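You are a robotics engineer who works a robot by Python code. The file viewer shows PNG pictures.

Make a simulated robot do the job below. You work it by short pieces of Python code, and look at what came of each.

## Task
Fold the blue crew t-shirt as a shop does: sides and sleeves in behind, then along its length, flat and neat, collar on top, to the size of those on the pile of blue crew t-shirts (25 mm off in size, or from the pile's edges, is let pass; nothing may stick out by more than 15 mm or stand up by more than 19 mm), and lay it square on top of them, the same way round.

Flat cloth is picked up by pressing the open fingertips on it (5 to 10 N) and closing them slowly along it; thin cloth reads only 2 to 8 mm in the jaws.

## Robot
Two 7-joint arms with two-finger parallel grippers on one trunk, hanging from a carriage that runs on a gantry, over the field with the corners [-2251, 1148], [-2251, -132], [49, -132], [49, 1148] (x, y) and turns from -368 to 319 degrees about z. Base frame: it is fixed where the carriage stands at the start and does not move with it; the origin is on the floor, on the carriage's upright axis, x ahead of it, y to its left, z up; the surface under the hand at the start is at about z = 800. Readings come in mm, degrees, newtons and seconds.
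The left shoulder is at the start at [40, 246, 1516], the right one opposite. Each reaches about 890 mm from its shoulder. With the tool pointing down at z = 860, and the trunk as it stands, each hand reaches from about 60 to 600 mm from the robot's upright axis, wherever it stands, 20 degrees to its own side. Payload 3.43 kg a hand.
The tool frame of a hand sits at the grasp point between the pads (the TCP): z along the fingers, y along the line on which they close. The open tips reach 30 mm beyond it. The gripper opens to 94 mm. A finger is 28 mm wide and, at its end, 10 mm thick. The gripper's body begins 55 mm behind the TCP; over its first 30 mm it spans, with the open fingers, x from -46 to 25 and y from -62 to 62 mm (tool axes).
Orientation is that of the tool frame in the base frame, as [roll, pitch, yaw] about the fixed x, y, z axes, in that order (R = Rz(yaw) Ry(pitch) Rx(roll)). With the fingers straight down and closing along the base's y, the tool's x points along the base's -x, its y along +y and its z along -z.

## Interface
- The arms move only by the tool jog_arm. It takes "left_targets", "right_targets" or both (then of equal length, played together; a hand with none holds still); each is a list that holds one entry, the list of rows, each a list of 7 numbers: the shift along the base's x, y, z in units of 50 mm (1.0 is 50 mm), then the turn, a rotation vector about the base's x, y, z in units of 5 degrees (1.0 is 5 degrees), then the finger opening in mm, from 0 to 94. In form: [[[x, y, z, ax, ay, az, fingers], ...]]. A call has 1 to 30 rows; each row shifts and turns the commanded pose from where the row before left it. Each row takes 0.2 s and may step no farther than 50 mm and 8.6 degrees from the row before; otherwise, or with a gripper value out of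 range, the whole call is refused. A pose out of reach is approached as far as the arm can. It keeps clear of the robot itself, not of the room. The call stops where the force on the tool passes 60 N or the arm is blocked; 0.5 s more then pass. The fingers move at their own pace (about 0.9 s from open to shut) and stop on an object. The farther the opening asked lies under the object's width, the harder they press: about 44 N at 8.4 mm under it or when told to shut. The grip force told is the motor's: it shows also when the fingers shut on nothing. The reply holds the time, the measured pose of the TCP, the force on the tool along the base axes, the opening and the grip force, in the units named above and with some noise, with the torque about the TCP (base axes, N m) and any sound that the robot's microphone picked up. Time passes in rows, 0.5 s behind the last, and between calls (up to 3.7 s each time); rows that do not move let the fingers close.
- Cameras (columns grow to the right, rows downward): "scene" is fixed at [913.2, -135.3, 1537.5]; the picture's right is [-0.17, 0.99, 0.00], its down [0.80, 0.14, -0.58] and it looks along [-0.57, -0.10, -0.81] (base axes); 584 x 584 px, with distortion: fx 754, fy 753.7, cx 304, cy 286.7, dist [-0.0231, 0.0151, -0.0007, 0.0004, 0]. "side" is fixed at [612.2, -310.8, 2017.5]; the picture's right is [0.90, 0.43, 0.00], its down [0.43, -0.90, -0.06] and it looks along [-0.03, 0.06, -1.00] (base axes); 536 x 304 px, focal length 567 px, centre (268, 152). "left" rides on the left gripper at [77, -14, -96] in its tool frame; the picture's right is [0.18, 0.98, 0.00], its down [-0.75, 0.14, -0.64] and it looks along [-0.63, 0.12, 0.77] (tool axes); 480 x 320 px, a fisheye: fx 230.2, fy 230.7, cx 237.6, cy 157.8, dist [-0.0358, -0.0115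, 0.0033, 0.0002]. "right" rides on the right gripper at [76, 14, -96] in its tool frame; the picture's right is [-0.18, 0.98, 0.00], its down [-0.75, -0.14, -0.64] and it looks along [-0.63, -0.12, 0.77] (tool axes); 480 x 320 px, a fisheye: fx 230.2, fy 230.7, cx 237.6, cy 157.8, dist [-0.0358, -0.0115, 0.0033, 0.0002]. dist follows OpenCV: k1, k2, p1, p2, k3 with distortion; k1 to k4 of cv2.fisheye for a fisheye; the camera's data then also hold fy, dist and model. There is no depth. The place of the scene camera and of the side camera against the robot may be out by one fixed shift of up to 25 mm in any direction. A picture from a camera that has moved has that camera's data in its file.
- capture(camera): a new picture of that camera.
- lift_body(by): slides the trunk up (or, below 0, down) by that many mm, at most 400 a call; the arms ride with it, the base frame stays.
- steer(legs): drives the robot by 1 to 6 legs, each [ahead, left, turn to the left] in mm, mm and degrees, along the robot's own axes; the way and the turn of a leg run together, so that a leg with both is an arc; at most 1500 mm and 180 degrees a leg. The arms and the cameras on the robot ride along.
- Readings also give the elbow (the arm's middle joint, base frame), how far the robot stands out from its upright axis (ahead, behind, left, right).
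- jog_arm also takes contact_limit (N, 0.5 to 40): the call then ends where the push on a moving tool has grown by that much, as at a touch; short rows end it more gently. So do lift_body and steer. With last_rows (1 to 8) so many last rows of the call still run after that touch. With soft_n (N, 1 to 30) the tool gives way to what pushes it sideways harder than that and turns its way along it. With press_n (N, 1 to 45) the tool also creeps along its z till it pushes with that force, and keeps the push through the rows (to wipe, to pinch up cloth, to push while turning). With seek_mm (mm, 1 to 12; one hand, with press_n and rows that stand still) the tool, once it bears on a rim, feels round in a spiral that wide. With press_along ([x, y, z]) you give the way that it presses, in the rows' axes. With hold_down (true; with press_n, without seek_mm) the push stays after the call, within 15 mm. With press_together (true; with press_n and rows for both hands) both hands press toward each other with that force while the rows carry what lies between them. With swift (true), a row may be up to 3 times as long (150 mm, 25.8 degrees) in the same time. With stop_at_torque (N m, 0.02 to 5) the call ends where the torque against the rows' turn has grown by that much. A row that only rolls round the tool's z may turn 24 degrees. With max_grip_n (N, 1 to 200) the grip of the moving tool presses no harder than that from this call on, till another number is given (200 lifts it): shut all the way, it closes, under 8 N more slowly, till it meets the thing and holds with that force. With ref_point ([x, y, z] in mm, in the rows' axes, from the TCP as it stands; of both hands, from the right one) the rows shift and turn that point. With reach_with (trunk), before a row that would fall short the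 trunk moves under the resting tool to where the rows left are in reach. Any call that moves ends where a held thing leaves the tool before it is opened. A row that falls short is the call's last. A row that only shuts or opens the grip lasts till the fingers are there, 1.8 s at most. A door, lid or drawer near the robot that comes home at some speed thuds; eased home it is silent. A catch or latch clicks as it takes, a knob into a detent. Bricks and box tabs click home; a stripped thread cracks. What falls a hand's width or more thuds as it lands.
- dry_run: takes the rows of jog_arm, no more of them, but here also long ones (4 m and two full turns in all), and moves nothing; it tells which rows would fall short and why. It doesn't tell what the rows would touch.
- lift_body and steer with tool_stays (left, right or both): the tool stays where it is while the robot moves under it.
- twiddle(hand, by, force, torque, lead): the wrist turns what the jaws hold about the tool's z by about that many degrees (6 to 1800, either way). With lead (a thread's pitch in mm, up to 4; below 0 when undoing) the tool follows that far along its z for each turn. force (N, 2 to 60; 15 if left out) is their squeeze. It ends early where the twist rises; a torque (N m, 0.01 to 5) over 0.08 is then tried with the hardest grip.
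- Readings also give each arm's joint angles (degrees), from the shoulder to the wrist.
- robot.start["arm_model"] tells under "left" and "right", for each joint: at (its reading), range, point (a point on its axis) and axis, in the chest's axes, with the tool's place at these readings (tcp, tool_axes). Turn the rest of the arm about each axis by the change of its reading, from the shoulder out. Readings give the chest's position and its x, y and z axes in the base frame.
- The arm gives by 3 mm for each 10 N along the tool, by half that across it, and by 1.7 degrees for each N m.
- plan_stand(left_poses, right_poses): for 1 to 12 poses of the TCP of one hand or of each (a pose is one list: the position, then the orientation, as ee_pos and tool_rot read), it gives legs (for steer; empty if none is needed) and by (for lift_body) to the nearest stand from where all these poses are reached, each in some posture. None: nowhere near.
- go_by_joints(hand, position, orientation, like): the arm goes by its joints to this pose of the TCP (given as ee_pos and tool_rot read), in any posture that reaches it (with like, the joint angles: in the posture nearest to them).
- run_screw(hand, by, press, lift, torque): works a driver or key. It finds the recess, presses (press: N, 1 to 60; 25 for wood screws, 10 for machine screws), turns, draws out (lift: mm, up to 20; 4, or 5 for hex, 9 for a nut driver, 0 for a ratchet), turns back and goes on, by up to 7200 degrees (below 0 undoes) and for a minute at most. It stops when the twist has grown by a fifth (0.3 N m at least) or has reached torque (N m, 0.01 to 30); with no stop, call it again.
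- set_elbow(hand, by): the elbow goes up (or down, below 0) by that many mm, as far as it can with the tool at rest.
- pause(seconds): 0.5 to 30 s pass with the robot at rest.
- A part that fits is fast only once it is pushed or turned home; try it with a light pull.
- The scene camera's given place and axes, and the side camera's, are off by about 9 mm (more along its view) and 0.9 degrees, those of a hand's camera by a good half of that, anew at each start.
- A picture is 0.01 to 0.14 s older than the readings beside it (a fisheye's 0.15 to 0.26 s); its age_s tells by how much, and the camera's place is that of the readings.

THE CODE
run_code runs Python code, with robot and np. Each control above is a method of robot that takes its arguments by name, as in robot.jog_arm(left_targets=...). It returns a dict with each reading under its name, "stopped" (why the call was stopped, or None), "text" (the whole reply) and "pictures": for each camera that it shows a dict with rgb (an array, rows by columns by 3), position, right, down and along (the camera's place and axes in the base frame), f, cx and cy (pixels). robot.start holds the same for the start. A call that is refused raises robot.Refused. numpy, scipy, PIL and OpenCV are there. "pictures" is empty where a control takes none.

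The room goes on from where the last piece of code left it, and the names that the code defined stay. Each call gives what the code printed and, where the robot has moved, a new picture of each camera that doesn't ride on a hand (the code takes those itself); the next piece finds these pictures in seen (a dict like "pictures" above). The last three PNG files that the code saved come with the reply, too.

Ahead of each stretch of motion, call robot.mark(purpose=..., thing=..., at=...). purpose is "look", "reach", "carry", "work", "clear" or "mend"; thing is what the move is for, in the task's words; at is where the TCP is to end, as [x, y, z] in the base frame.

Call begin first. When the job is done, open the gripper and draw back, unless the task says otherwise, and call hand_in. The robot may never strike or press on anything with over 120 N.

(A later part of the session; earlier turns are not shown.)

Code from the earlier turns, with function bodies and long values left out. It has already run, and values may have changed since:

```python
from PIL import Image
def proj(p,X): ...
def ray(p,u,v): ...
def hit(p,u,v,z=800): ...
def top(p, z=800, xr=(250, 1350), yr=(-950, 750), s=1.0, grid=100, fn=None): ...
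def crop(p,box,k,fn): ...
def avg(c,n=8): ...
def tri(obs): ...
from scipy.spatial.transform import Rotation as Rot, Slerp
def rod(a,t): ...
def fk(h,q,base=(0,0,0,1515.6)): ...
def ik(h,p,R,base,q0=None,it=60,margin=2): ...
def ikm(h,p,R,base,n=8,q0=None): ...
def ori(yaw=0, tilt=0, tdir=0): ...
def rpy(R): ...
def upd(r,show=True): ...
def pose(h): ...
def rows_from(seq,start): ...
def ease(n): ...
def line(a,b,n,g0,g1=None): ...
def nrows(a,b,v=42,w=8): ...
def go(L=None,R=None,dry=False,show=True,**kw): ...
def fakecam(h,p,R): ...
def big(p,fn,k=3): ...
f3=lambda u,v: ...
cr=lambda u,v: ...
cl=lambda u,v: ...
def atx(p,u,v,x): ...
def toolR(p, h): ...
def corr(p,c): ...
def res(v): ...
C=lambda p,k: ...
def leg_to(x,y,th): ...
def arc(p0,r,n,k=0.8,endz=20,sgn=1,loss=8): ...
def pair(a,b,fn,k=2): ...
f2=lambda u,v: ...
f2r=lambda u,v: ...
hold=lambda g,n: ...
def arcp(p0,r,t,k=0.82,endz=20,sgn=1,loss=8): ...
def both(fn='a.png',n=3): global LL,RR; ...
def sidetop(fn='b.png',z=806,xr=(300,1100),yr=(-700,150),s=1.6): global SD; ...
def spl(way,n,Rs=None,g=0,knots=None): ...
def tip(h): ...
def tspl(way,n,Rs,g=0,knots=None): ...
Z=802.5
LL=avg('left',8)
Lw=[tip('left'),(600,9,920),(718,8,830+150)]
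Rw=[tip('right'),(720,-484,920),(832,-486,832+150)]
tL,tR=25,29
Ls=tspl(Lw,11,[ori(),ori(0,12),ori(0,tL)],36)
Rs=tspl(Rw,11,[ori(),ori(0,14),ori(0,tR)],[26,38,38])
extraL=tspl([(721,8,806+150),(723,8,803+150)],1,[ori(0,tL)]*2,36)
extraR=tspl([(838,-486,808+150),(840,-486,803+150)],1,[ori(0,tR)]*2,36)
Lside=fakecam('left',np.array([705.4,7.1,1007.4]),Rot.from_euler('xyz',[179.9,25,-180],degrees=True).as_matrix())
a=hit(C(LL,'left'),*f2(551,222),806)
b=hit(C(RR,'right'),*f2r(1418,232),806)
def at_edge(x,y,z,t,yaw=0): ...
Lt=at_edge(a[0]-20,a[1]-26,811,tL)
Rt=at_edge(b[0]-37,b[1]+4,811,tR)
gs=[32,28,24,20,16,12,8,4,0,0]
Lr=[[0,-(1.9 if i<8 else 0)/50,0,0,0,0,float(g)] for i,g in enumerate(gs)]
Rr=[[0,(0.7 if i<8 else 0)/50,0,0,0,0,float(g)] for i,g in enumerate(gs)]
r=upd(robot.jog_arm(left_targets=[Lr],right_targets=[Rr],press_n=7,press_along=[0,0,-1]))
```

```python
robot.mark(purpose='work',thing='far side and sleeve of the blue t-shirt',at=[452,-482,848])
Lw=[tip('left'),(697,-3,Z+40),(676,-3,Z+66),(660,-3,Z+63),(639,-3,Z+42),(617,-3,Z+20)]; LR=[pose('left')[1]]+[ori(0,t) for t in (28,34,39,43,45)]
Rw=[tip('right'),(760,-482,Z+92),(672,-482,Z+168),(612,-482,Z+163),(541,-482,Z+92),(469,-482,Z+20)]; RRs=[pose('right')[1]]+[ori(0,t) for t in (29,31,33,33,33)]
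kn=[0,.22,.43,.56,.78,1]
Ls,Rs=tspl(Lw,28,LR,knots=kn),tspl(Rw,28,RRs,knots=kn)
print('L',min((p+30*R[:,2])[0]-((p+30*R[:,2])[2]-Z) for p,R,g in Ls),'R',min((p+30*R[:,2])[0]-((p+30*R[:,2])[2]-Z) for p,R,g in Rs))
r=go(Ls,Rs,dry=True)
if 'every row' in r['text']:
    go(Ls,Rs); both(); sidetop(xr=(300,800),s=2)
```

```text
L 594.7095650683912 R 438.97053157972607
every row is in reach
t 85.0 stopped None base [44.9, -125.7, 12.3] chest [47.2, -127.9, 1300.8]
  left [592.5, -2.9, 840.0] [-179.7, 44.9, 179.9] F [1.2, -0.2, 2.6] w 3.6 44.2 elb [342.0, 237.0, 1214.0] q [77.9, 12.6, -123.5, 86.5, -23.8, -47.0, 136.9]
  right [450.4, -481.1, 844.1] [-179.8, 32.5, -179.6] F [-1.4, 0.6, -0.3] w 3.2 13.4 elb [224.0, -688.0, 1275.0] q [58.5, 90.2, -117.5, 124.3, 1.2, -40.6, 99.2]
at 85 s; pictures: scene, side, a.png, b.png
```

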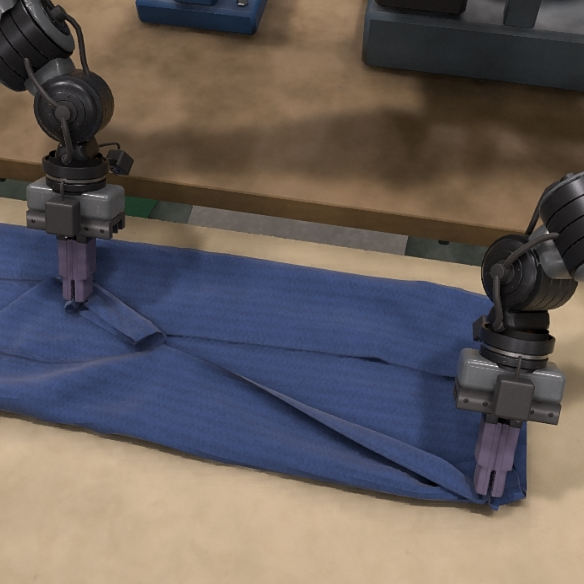

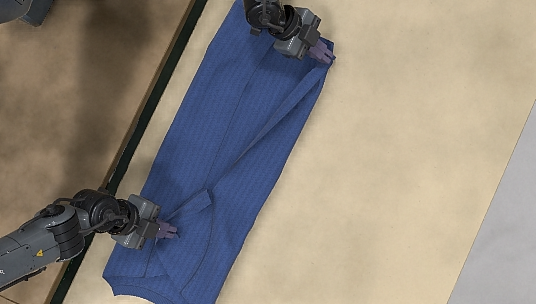

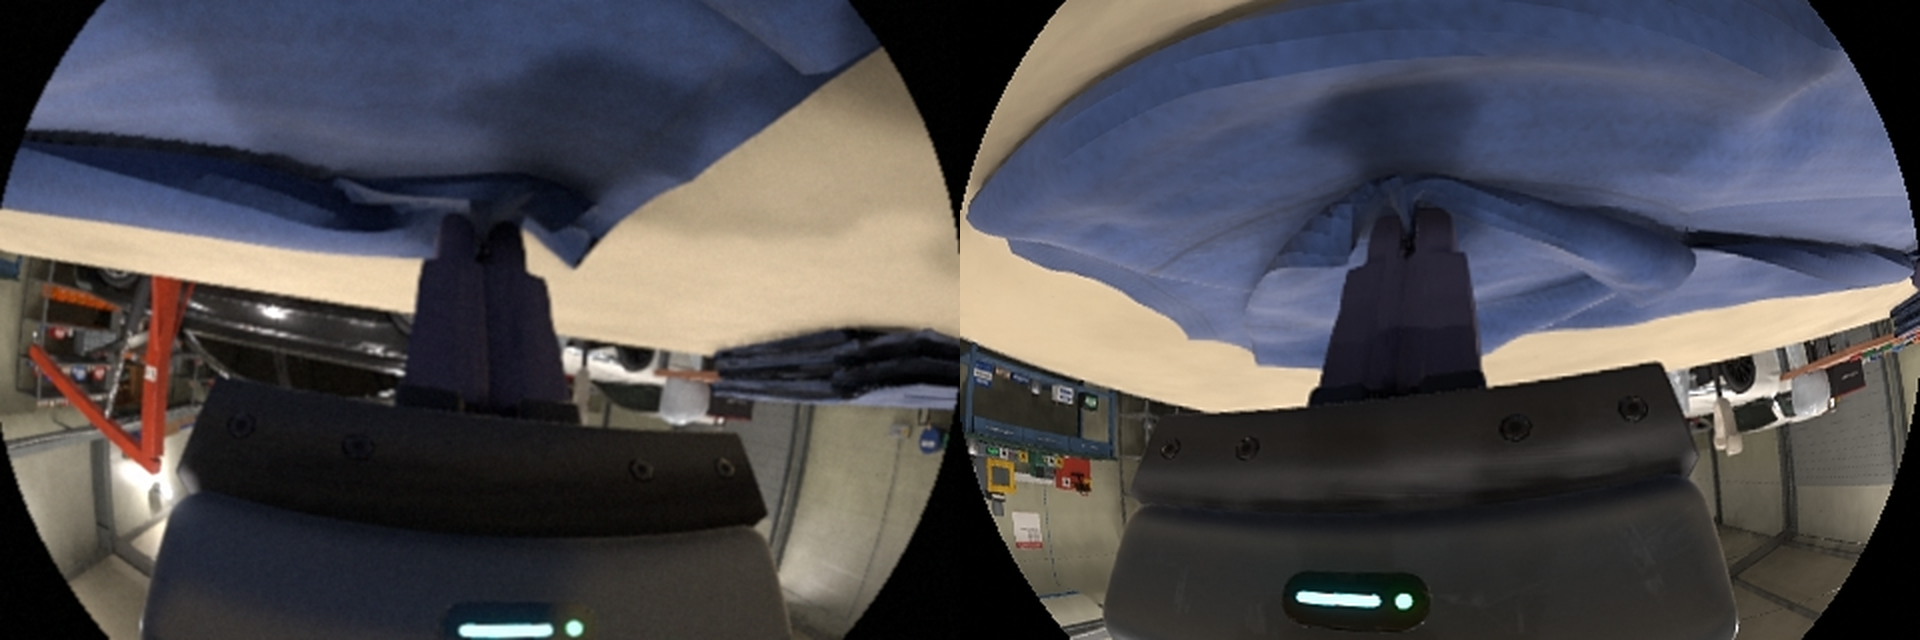

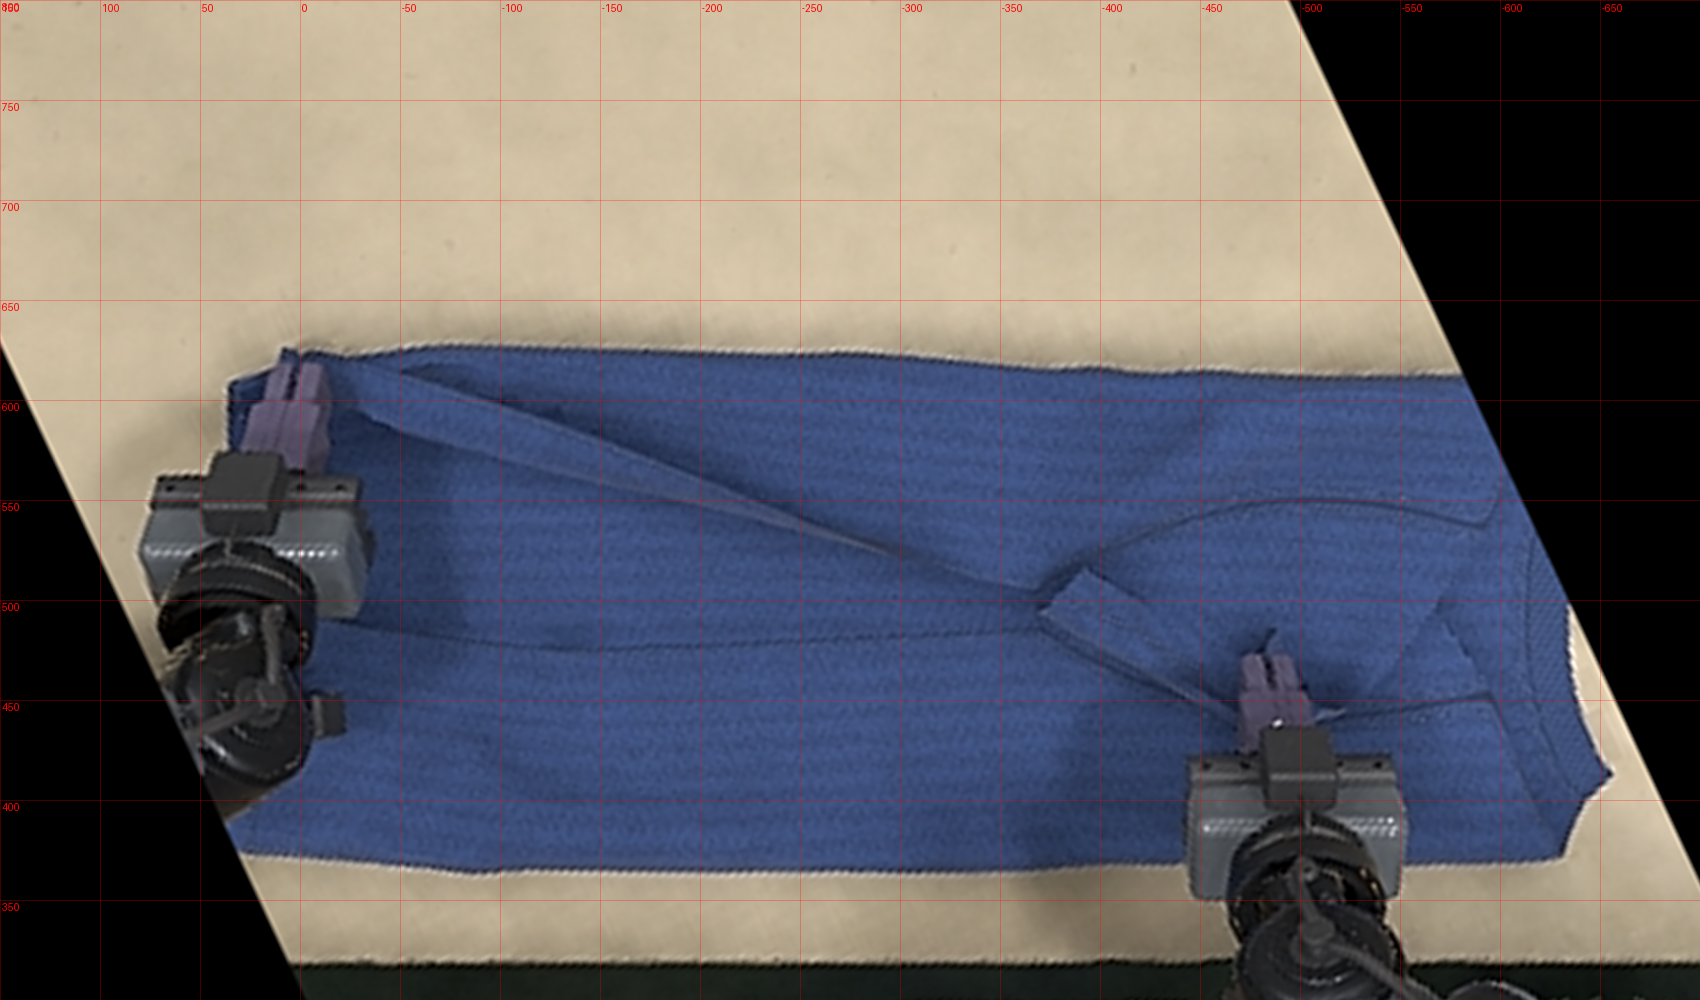

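```python
robot.mark(purpose='mend',thing='far side fold of the blue t-shirt',at=[490,-482,848])
Lw=[tip('left'),(645,-3,Z+55),(672,-3,Z+68),(690,-3,Z+58),(704,-3,Z+45)]; LR=[pose('left')[1]]+[ori(0,t) for t in (42,36,30,27)]
Rw=[tip('right'),(550,-482,Z+118),(635,-482,Z+182),(720,-482,Z+150),(797,-482,Z+90)]; RRs=[pose('right')[1]]+[ori(0,t) for t in (33,33,31,29)]
Ls,Rs=tspl(Lw,20,LR),tspl(Rw,20,RRs)
r=go(Ls,Rs,dry=True)
if 'every row' in r['text']:
    go(Ls,Rs); both(); sidetop(xr=(300,900),s=1.8)
```

```text
every row is in reach
t 89.5 stopped None base [44.9, -125.7, 12.3] chest [46.8, -128.1, 1301.4]
  left [689.5, -3.3, 873.8] [179.8, 27.3, 179.8] F [0.0, -1.4, -0.1] w 3.2 43.7 elb [363.0, 162.0, 1225.0] q [78.7, -0.1, -110.4, 52.2, -46.6, -15.3, 130.4]
  right [782.1, -482.4, 917.5] [180.0, 29.2, 180.0] F [-3.9, 0.0, -1.0] w 3.2 13.6 elb [400.0, -571.0, 1252.0] q [78.2, 55.4, -99.9, 66.3, -42.4, -10.0, 112.0]
at 90 s; pictures: scene, side, a.png, b.png
```

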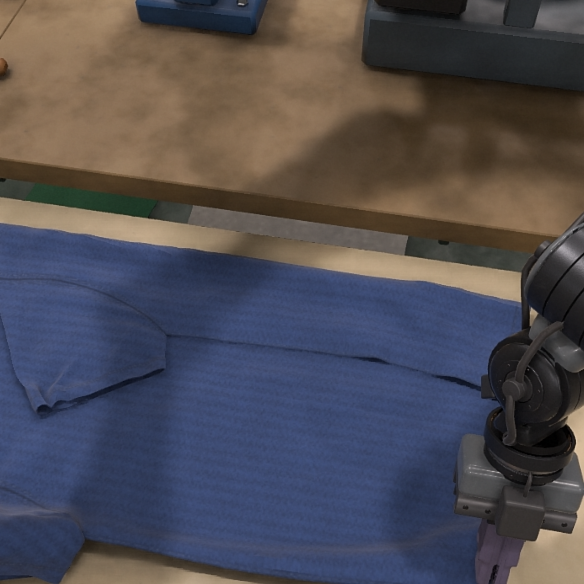

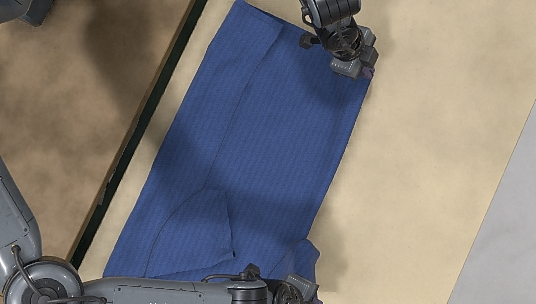

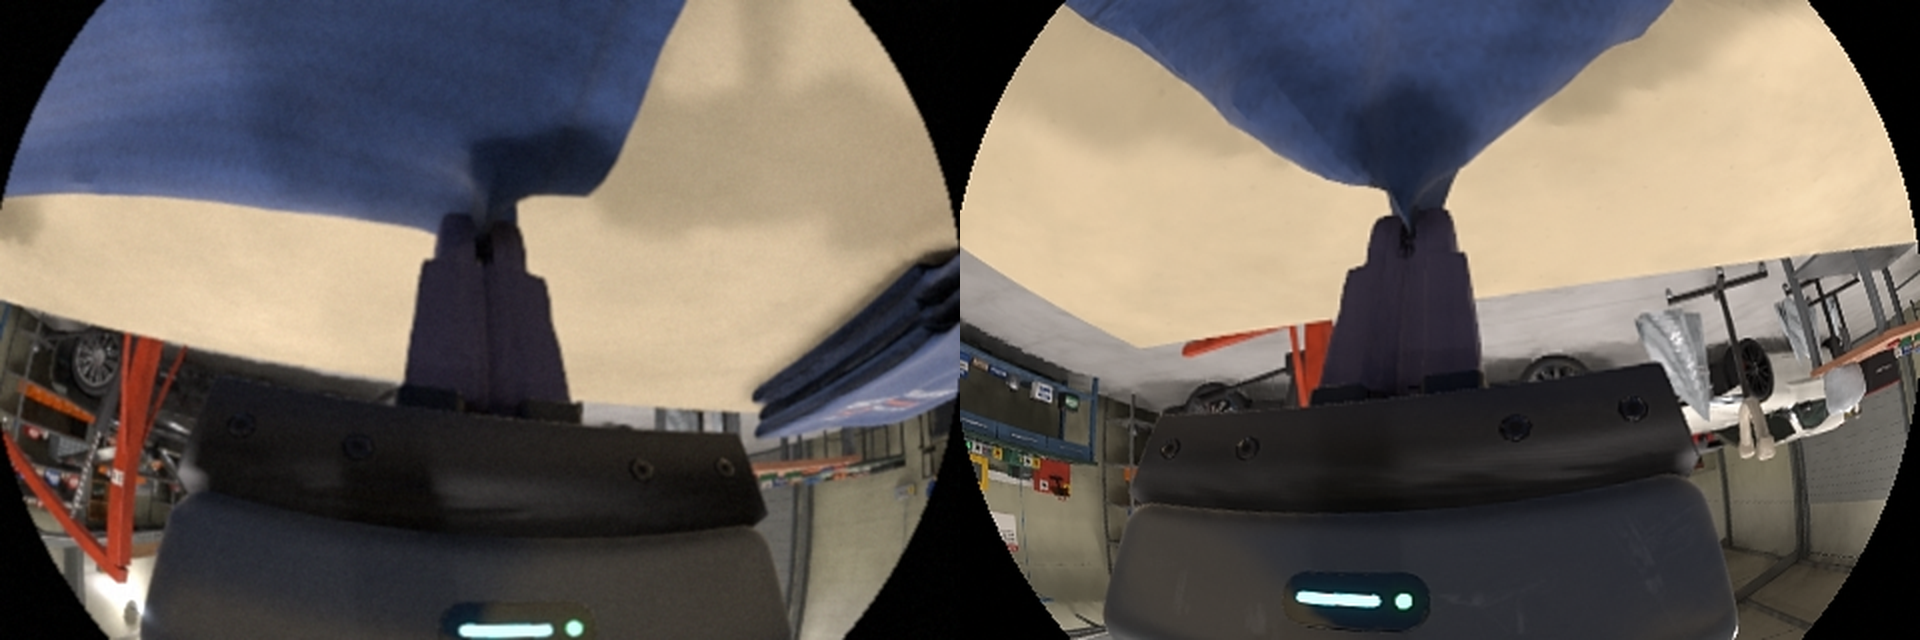

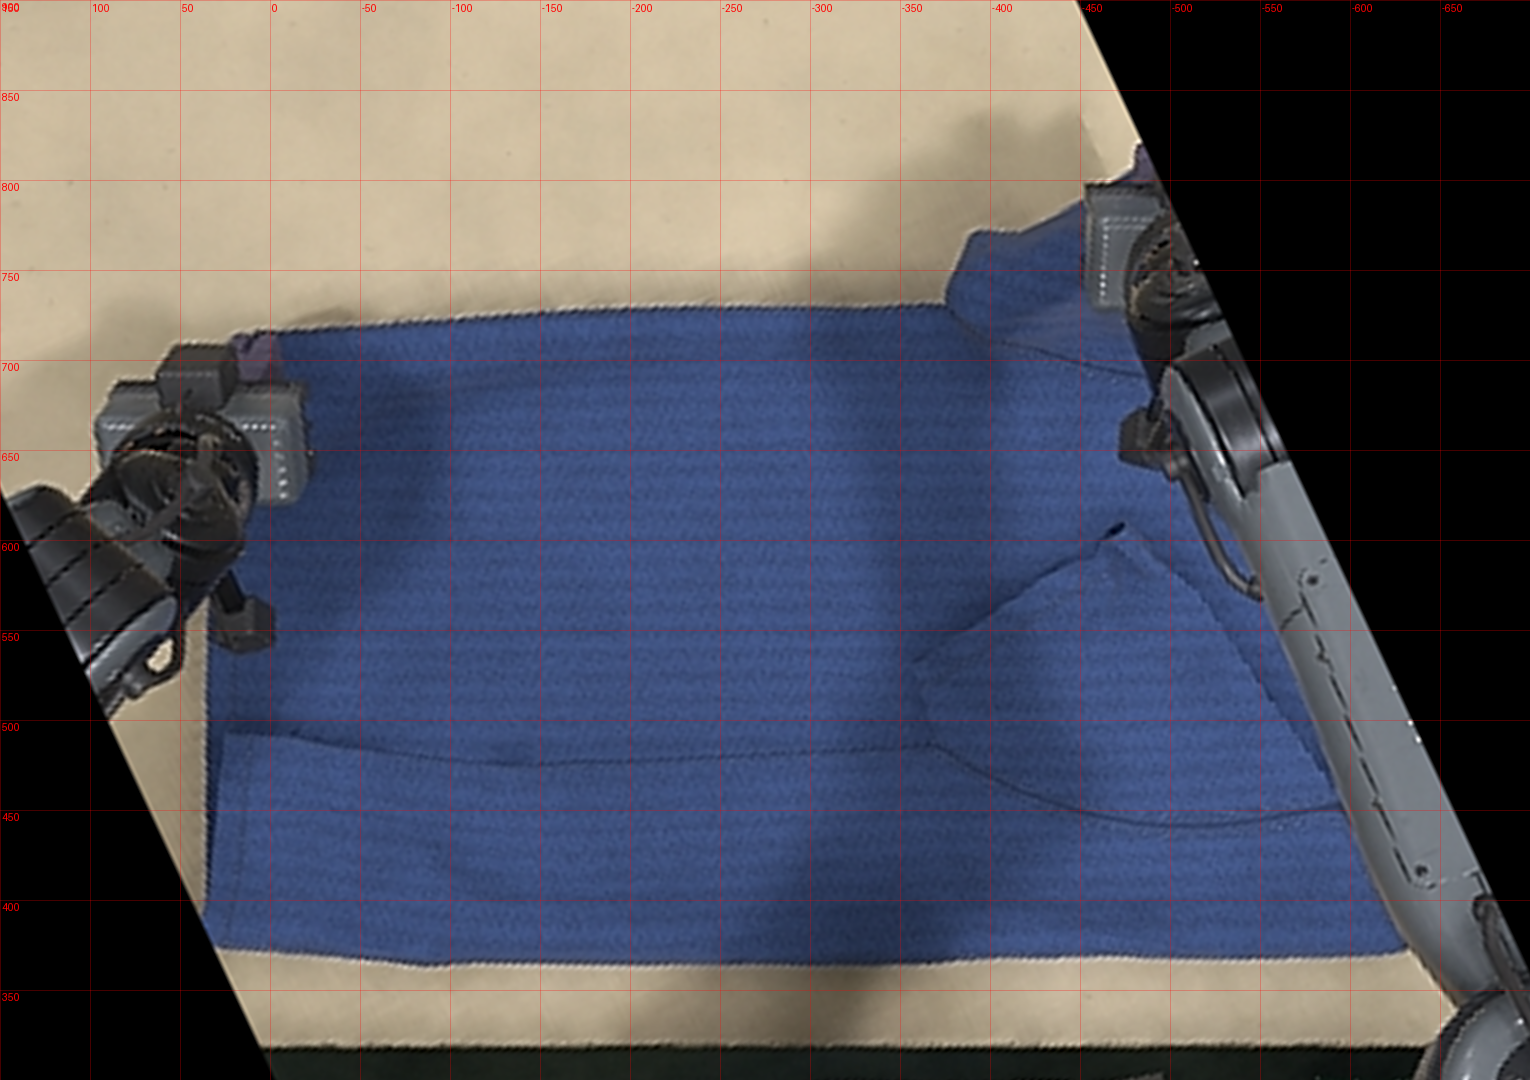

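```python
robot.mark(purpose='work',thing='far side and sleeve of the blue t-shirt',at=[490,-482,848])
Lw=[tip('left'),(696,-2,Z+46),(684,-1,Z+50),(669,0,Z+48),(648,1,Z+35),(626,2,Z+21)]; LR=[pose('left')[1]]+[ori(0,t) for t in (30,35,40,44,45)]
Rw=[tip('right'),(745,-482,Z+108),(688,-482,Z+143),(632,-482,Z+140),(571,-482,Z+82),(508,-482,Z+23)]; RRs=[pose('right')[1]]+[ori(0,t) for t in (30,32,34,35,36)]
kn=[0,.17,.38,.54,.77,1]
Ls,Rs=tspl(Lw,24,LR,knots=kn),tspl(Rw,24,RRs,knots=kn)
print('L',min((p+30*R[:,2])[0]-((p+30*R[:,2])[2]-Z) for p,R,g in Ls),'R',min((p+30*R[:,2])[0]-((p+30*R[:,2])[2]-Z) for p,R,g in Rs))
r=go(Ls,Rs,dry=True)
if 'every row' in r['text']:
    go(Ls,Rs); both(); sidetop(xr=(300,800),s=2)
```

```text
L 605.0000000000001 R 482.339798077302
every row is in reach
t 95.4 stopped None base [44.9, -125.7, 12.3] chest [47.0, -128.0, 1300.6]
  left [605.7, 2.6, 844.8] [179.7, 44.9, 179.8] F [0.6, -2.3, -0.4] w 3.6 44.8 elb [343.0, 236.0, 1216.0] q [78.4, 12.5, -122.8, 84.6, -24.7, -45.4, 136.4]
  right [490.7, -481.4, 850.8] [-179.9, 36.0, 179.8] F [-2.4, 0.4, -1.1] w 3.2 13.3 elb [237.0, -684.0, 1269.0] q [58.5, 87.9, -113.6, 120.9, 0.4, -40.0, 100.7]
at 96 s; pictures: scene, side, a.png, b.png
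```

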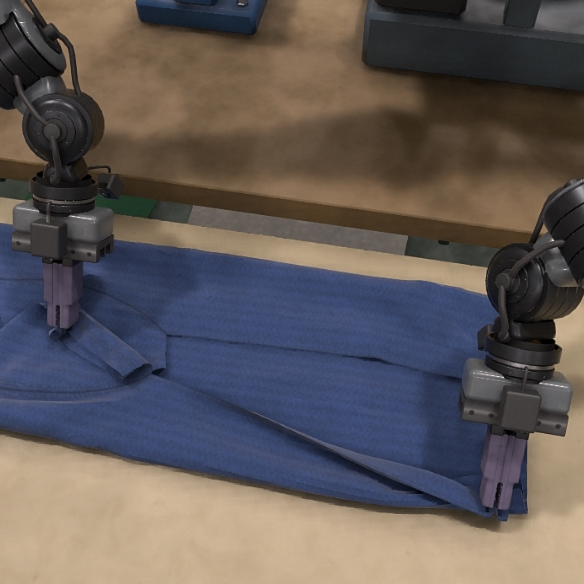

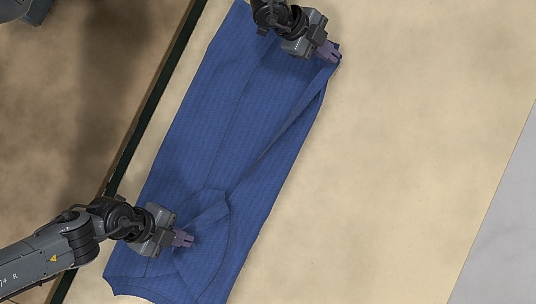

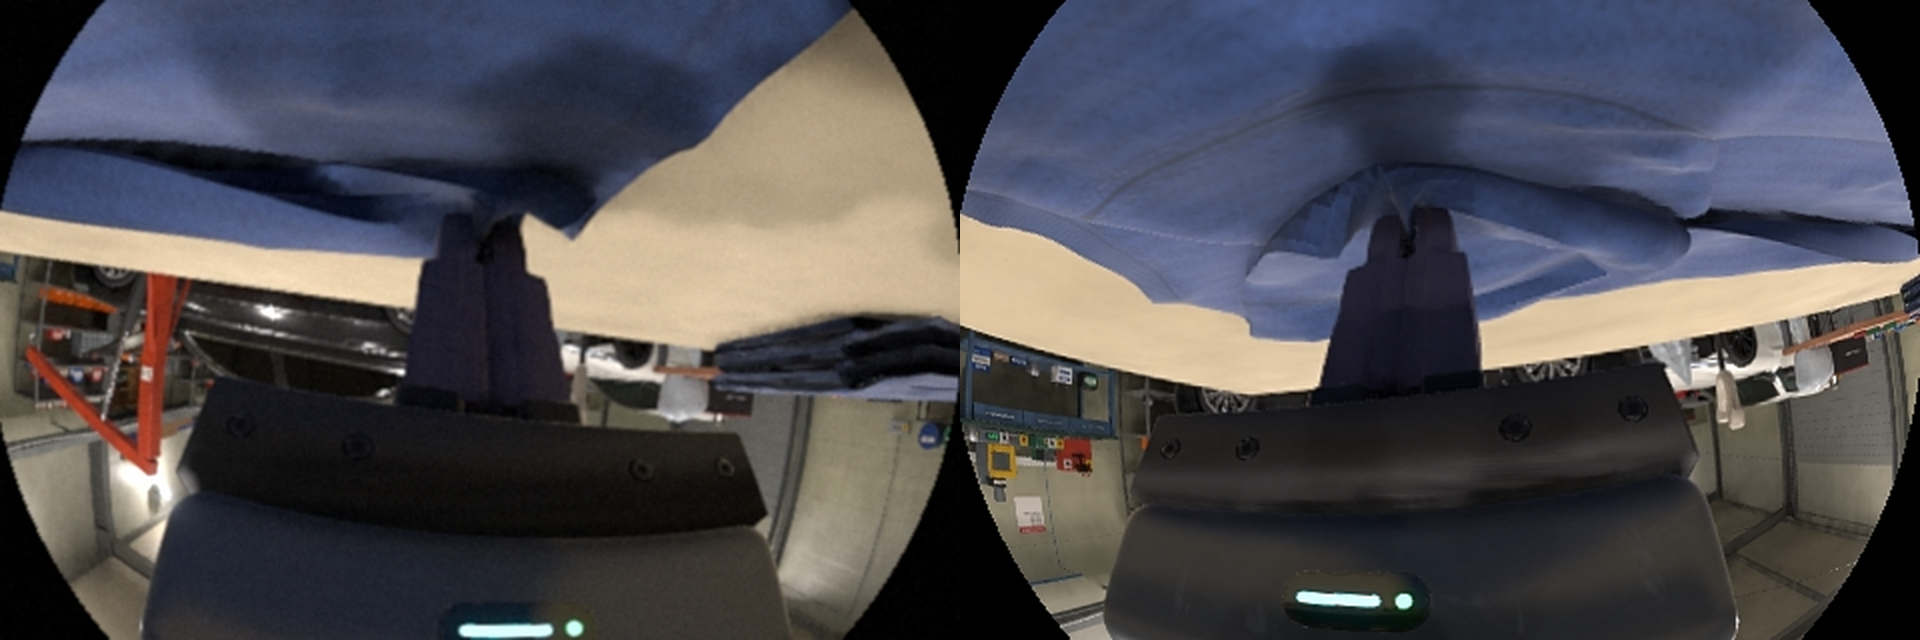

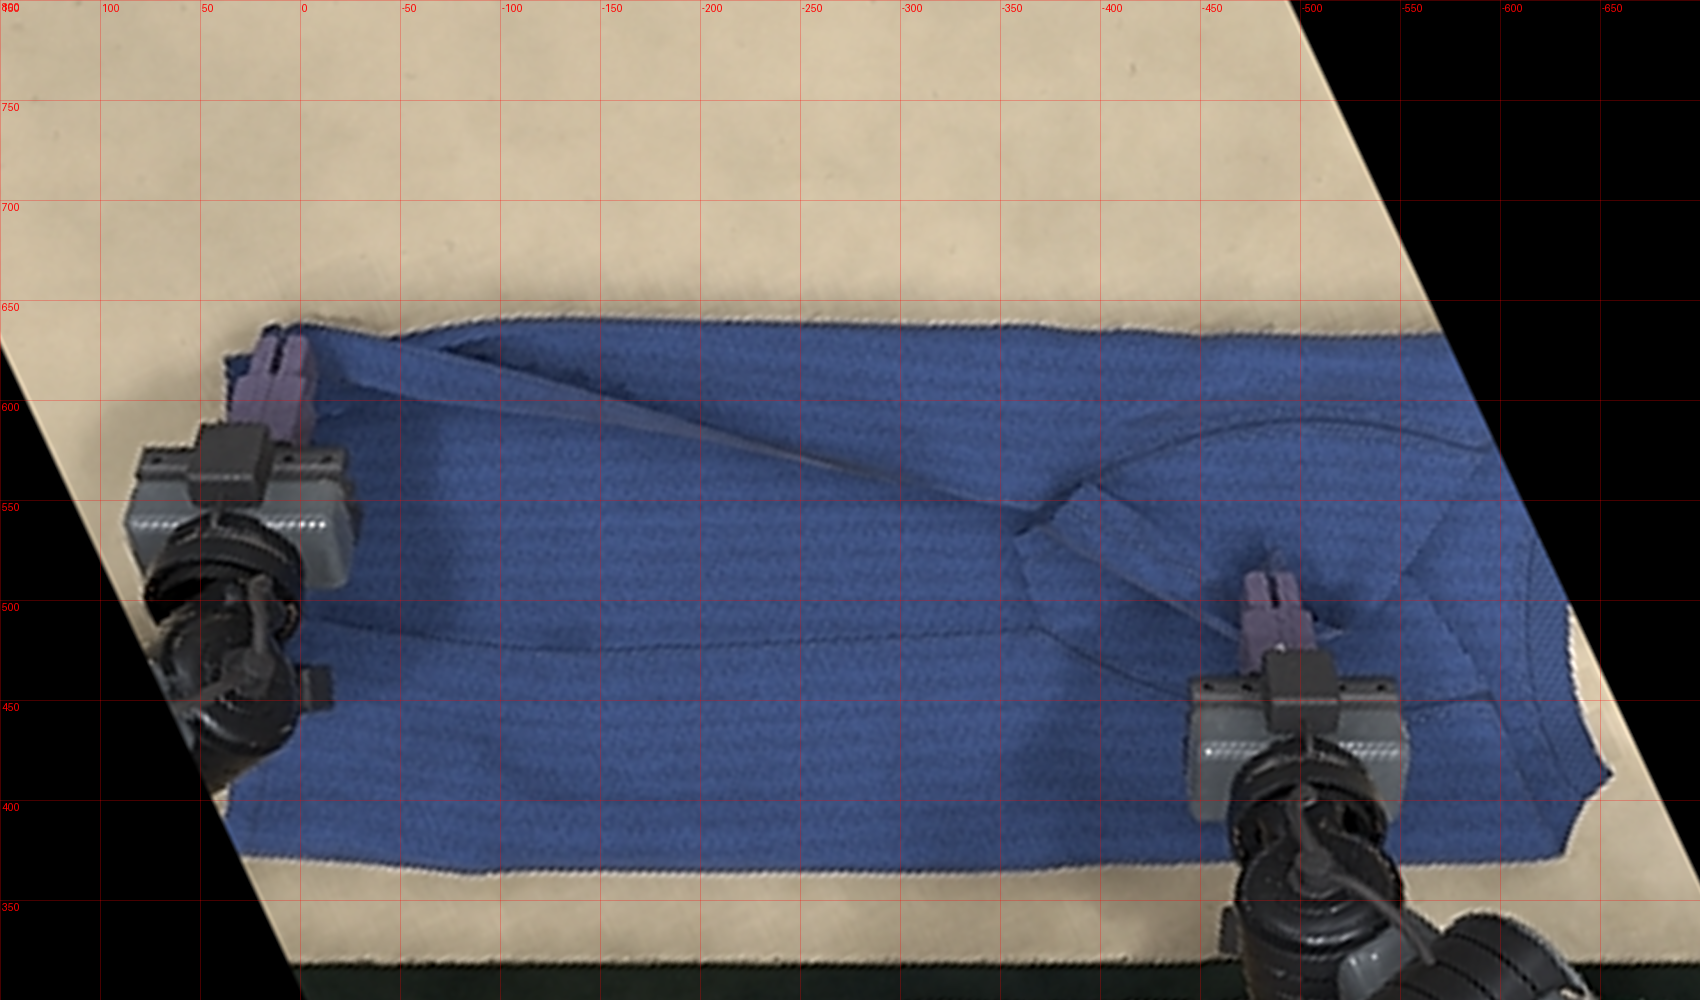

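```python
robot.mark(purpose='clear',thing='far side of the blue t-shirt',at=[400,-482,870])
def edgez(t,z): return z+14*np.sin(np.radians(abs(t)))
Lt_=[45,42,38,32,22,10,0]; Rt_=[36,35,32,28,20,10,0]
Lw=[tip('left'),(608,3,edgez(42,814)),(594,4,edgez(38,815)),(580,5,edgez(32,814)),(552,8,edgez(22,812.5)),(525,10,edgez(10,814)),(505,10,845)]
Rw=[tip('right'),(500,-482,edgez(35,820)),(492,-482,edgez(32,822)),(478,-482,edgez(28,822)),(447,-482,edgez(20,821)),(418,-482,edgez(10,823)),(400,-482,850)]
gl=[0,0,0,18,26,32,32]; gr=[0,0,0,18,24,24,24]
Ls=tspl(Lw,20,[pose('left')[1]]+[ori(0,t) for t in Lt_[1:]],gl); Rs=tspl(Rw,20,[pose('right')[1]]+[ori(0,t) for t in Rt_[1:]],gr)
fixg=lambda S:[(p,R,0 if g<0.5 else max(g,15)) for p,R,g in S]
Ls,Rs=fixg(Ls),fixg(Rs); print([(round((p+30*R[:,2])[0]),round(g)) for p,R,g in Ls])
r=go(Ls,Rs,dry=True)
if 'every row' in r['text']:
    go(Ls,Rs); both(); sidetop(xr=(300,800),s=2)
```

```text
[(624, 0), (619, 0), (613, 0), (607, 0), (603, 0), (598, 0), (594, 0), (589, 15), (585, 15), (580, 18), (572, 21), (562, 23), (553, 26), (543, 28), (534, 30), (526, 32), (519, 32), (512, 32), (507, 32), (505, 32)]
every row is in reach
t 100.8 stopped None base [44.9, -125.7, 12.3] chest [47.0, -127.9, 1301.1]
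  left [504.5, 10.2, 874.8] [-179.9, -0.3, -179.7] F [0.0, -1.5, 0.1] w 31.7 0.0 elb [350.0, 229.0, 1236.0] q [80.4, 11.7, -105.5, 80.8, -71.3, -6.2, 147.4]
  right [400.1, -482.2, 879.8] [179.7, -0.2, -179.8] F [-0.3, -0.2, -0.7] w 22.3 0.0 elb [245.0, -682.0, 1280.0] q [67.4, 88.1, -100.4, 124.0, -62.0, -18.0, 133.4]
at 101 s; pictures: scene, side, a.png, b.png
```

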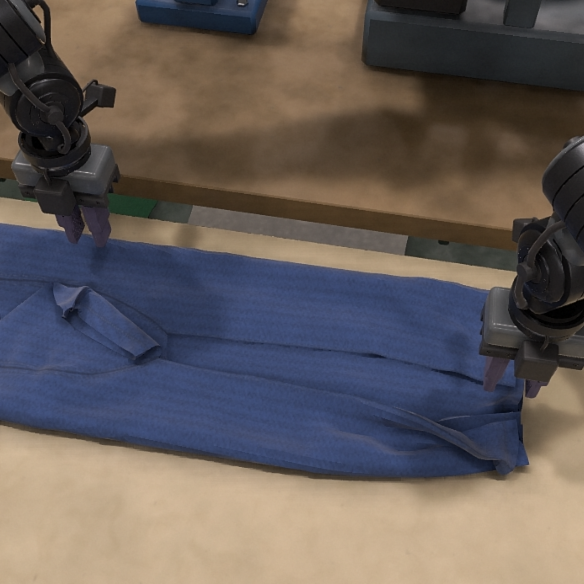

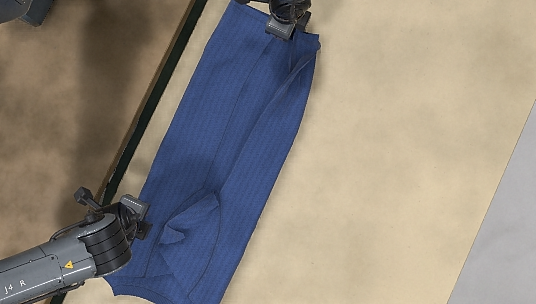

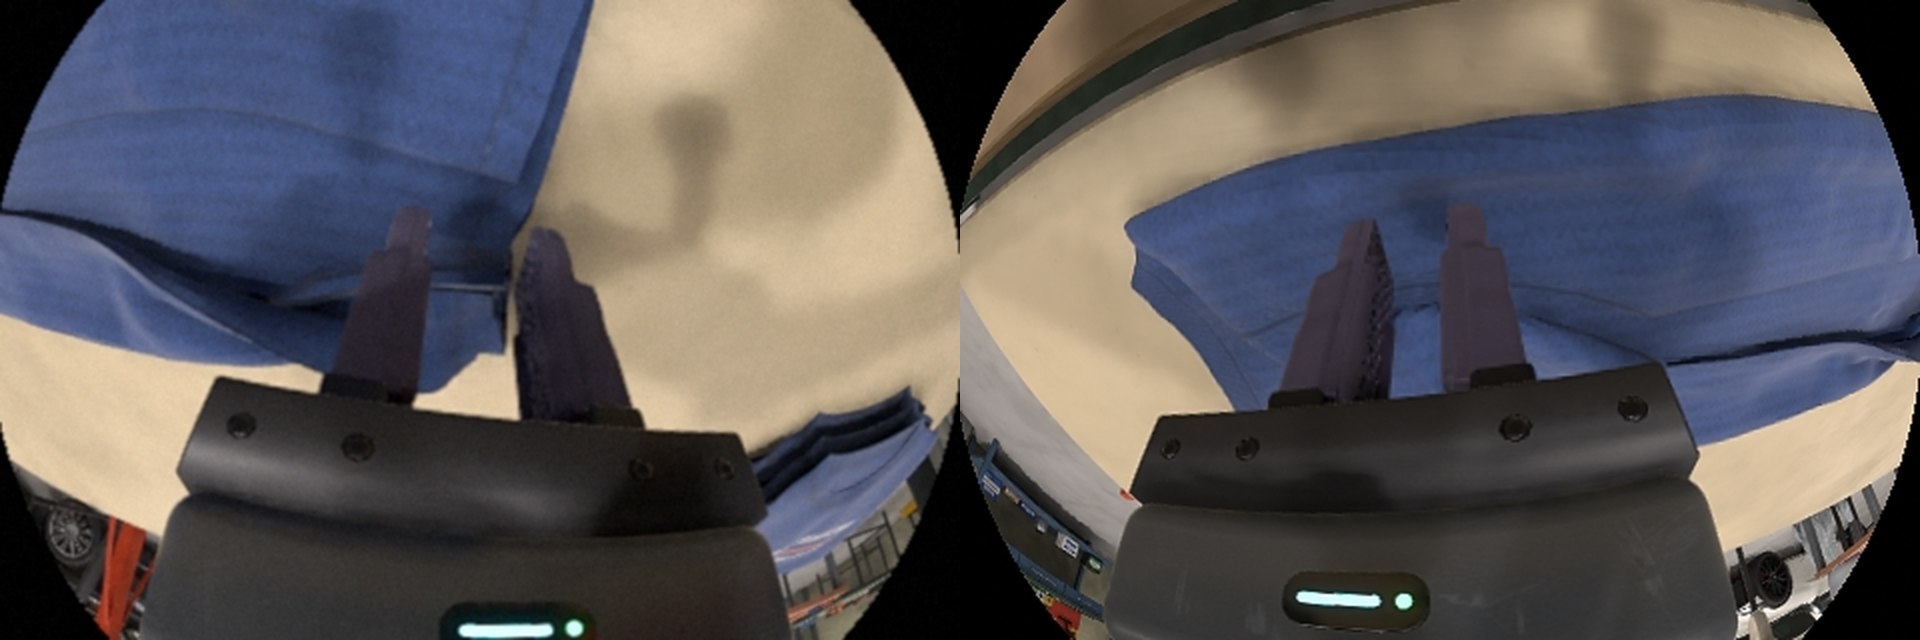

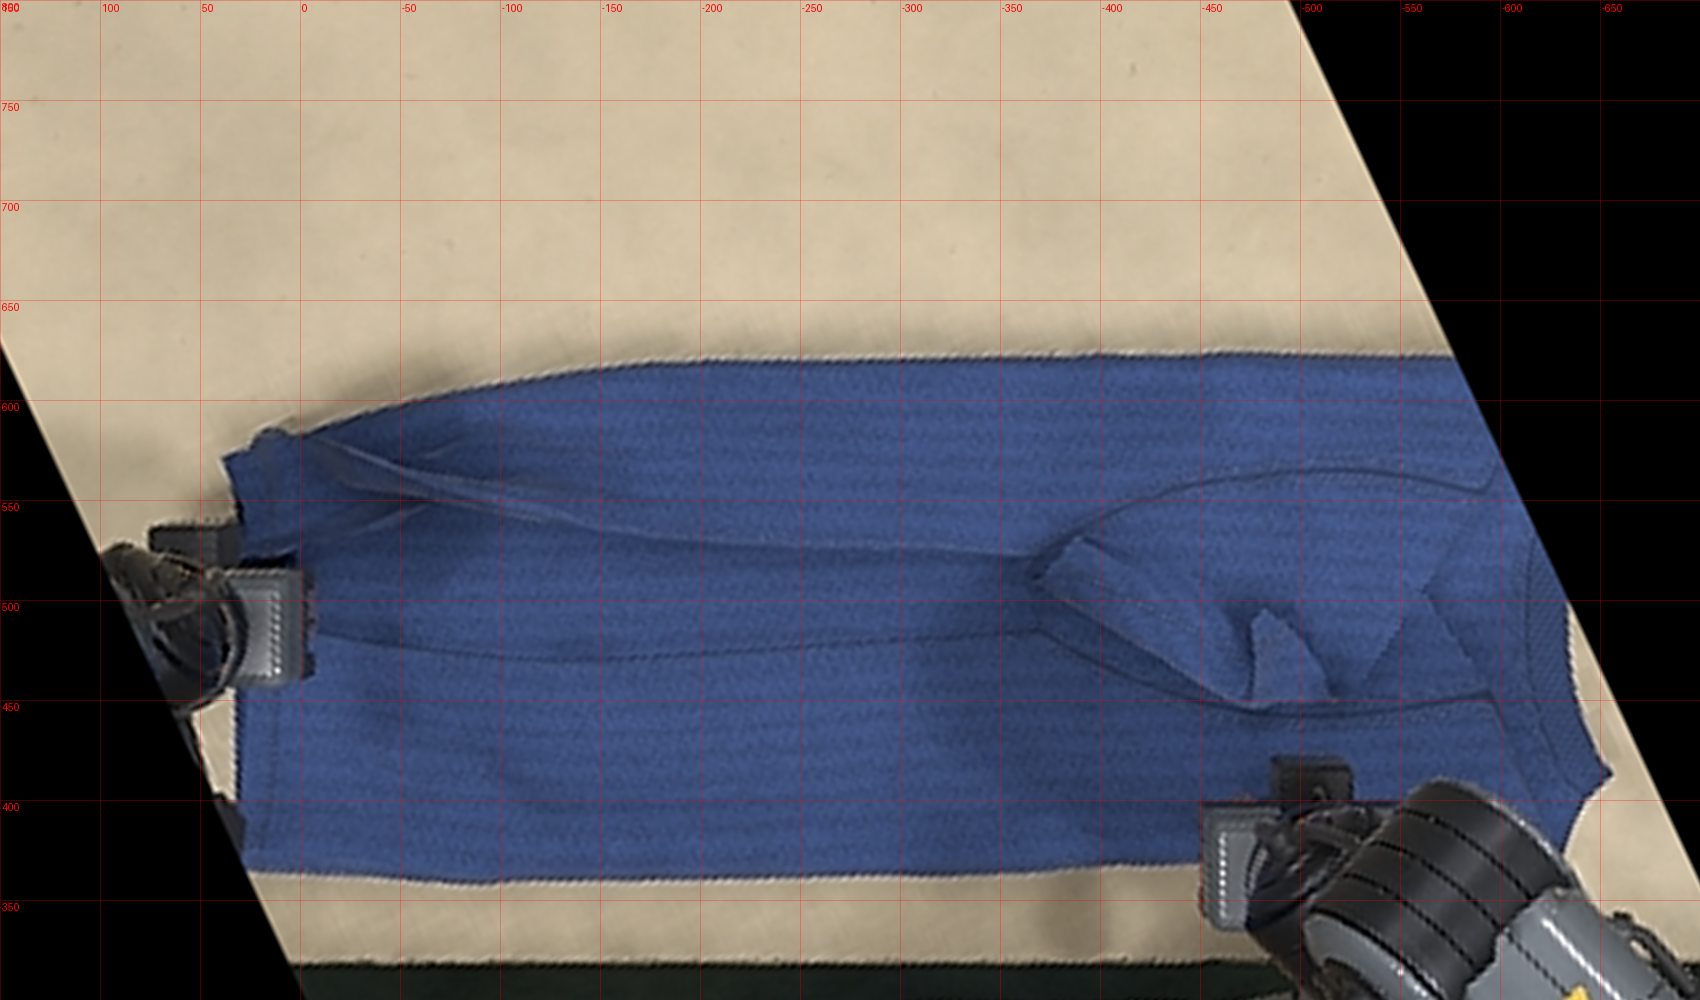

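```python
SC=avg('scene',6); LL=avg('left',6)
a=Image.fromarray(SC['rgb']).crop((344,340,564,500)).resize((1320,960),Image.LANCZOS); a=Image.fromarray(np.clip(np.array(a)*1.6,0,255).astype(np.uint8)); a.save('a.png')
a=Image.fromarray(SC['rgb']).crop((0,250,220,410)).resize((1320,960),Image.LANCZOS); a=Image.fromarray(np.clip(np.array(a)*1.6,0,255).astype(np.uint8)); a.save('b.png')
a=Image.fromarray(LL['rgb']).crop((0,60,300,220)).resize((1500,800),Image.LANCZOS); a=Image.fromarray(np.clip(np.array(a)*1.5,0,255).astype(np.uint8)); a.save('c.png')
```

```text
at 101 s; pictures: a.png, b.png, c.png
```

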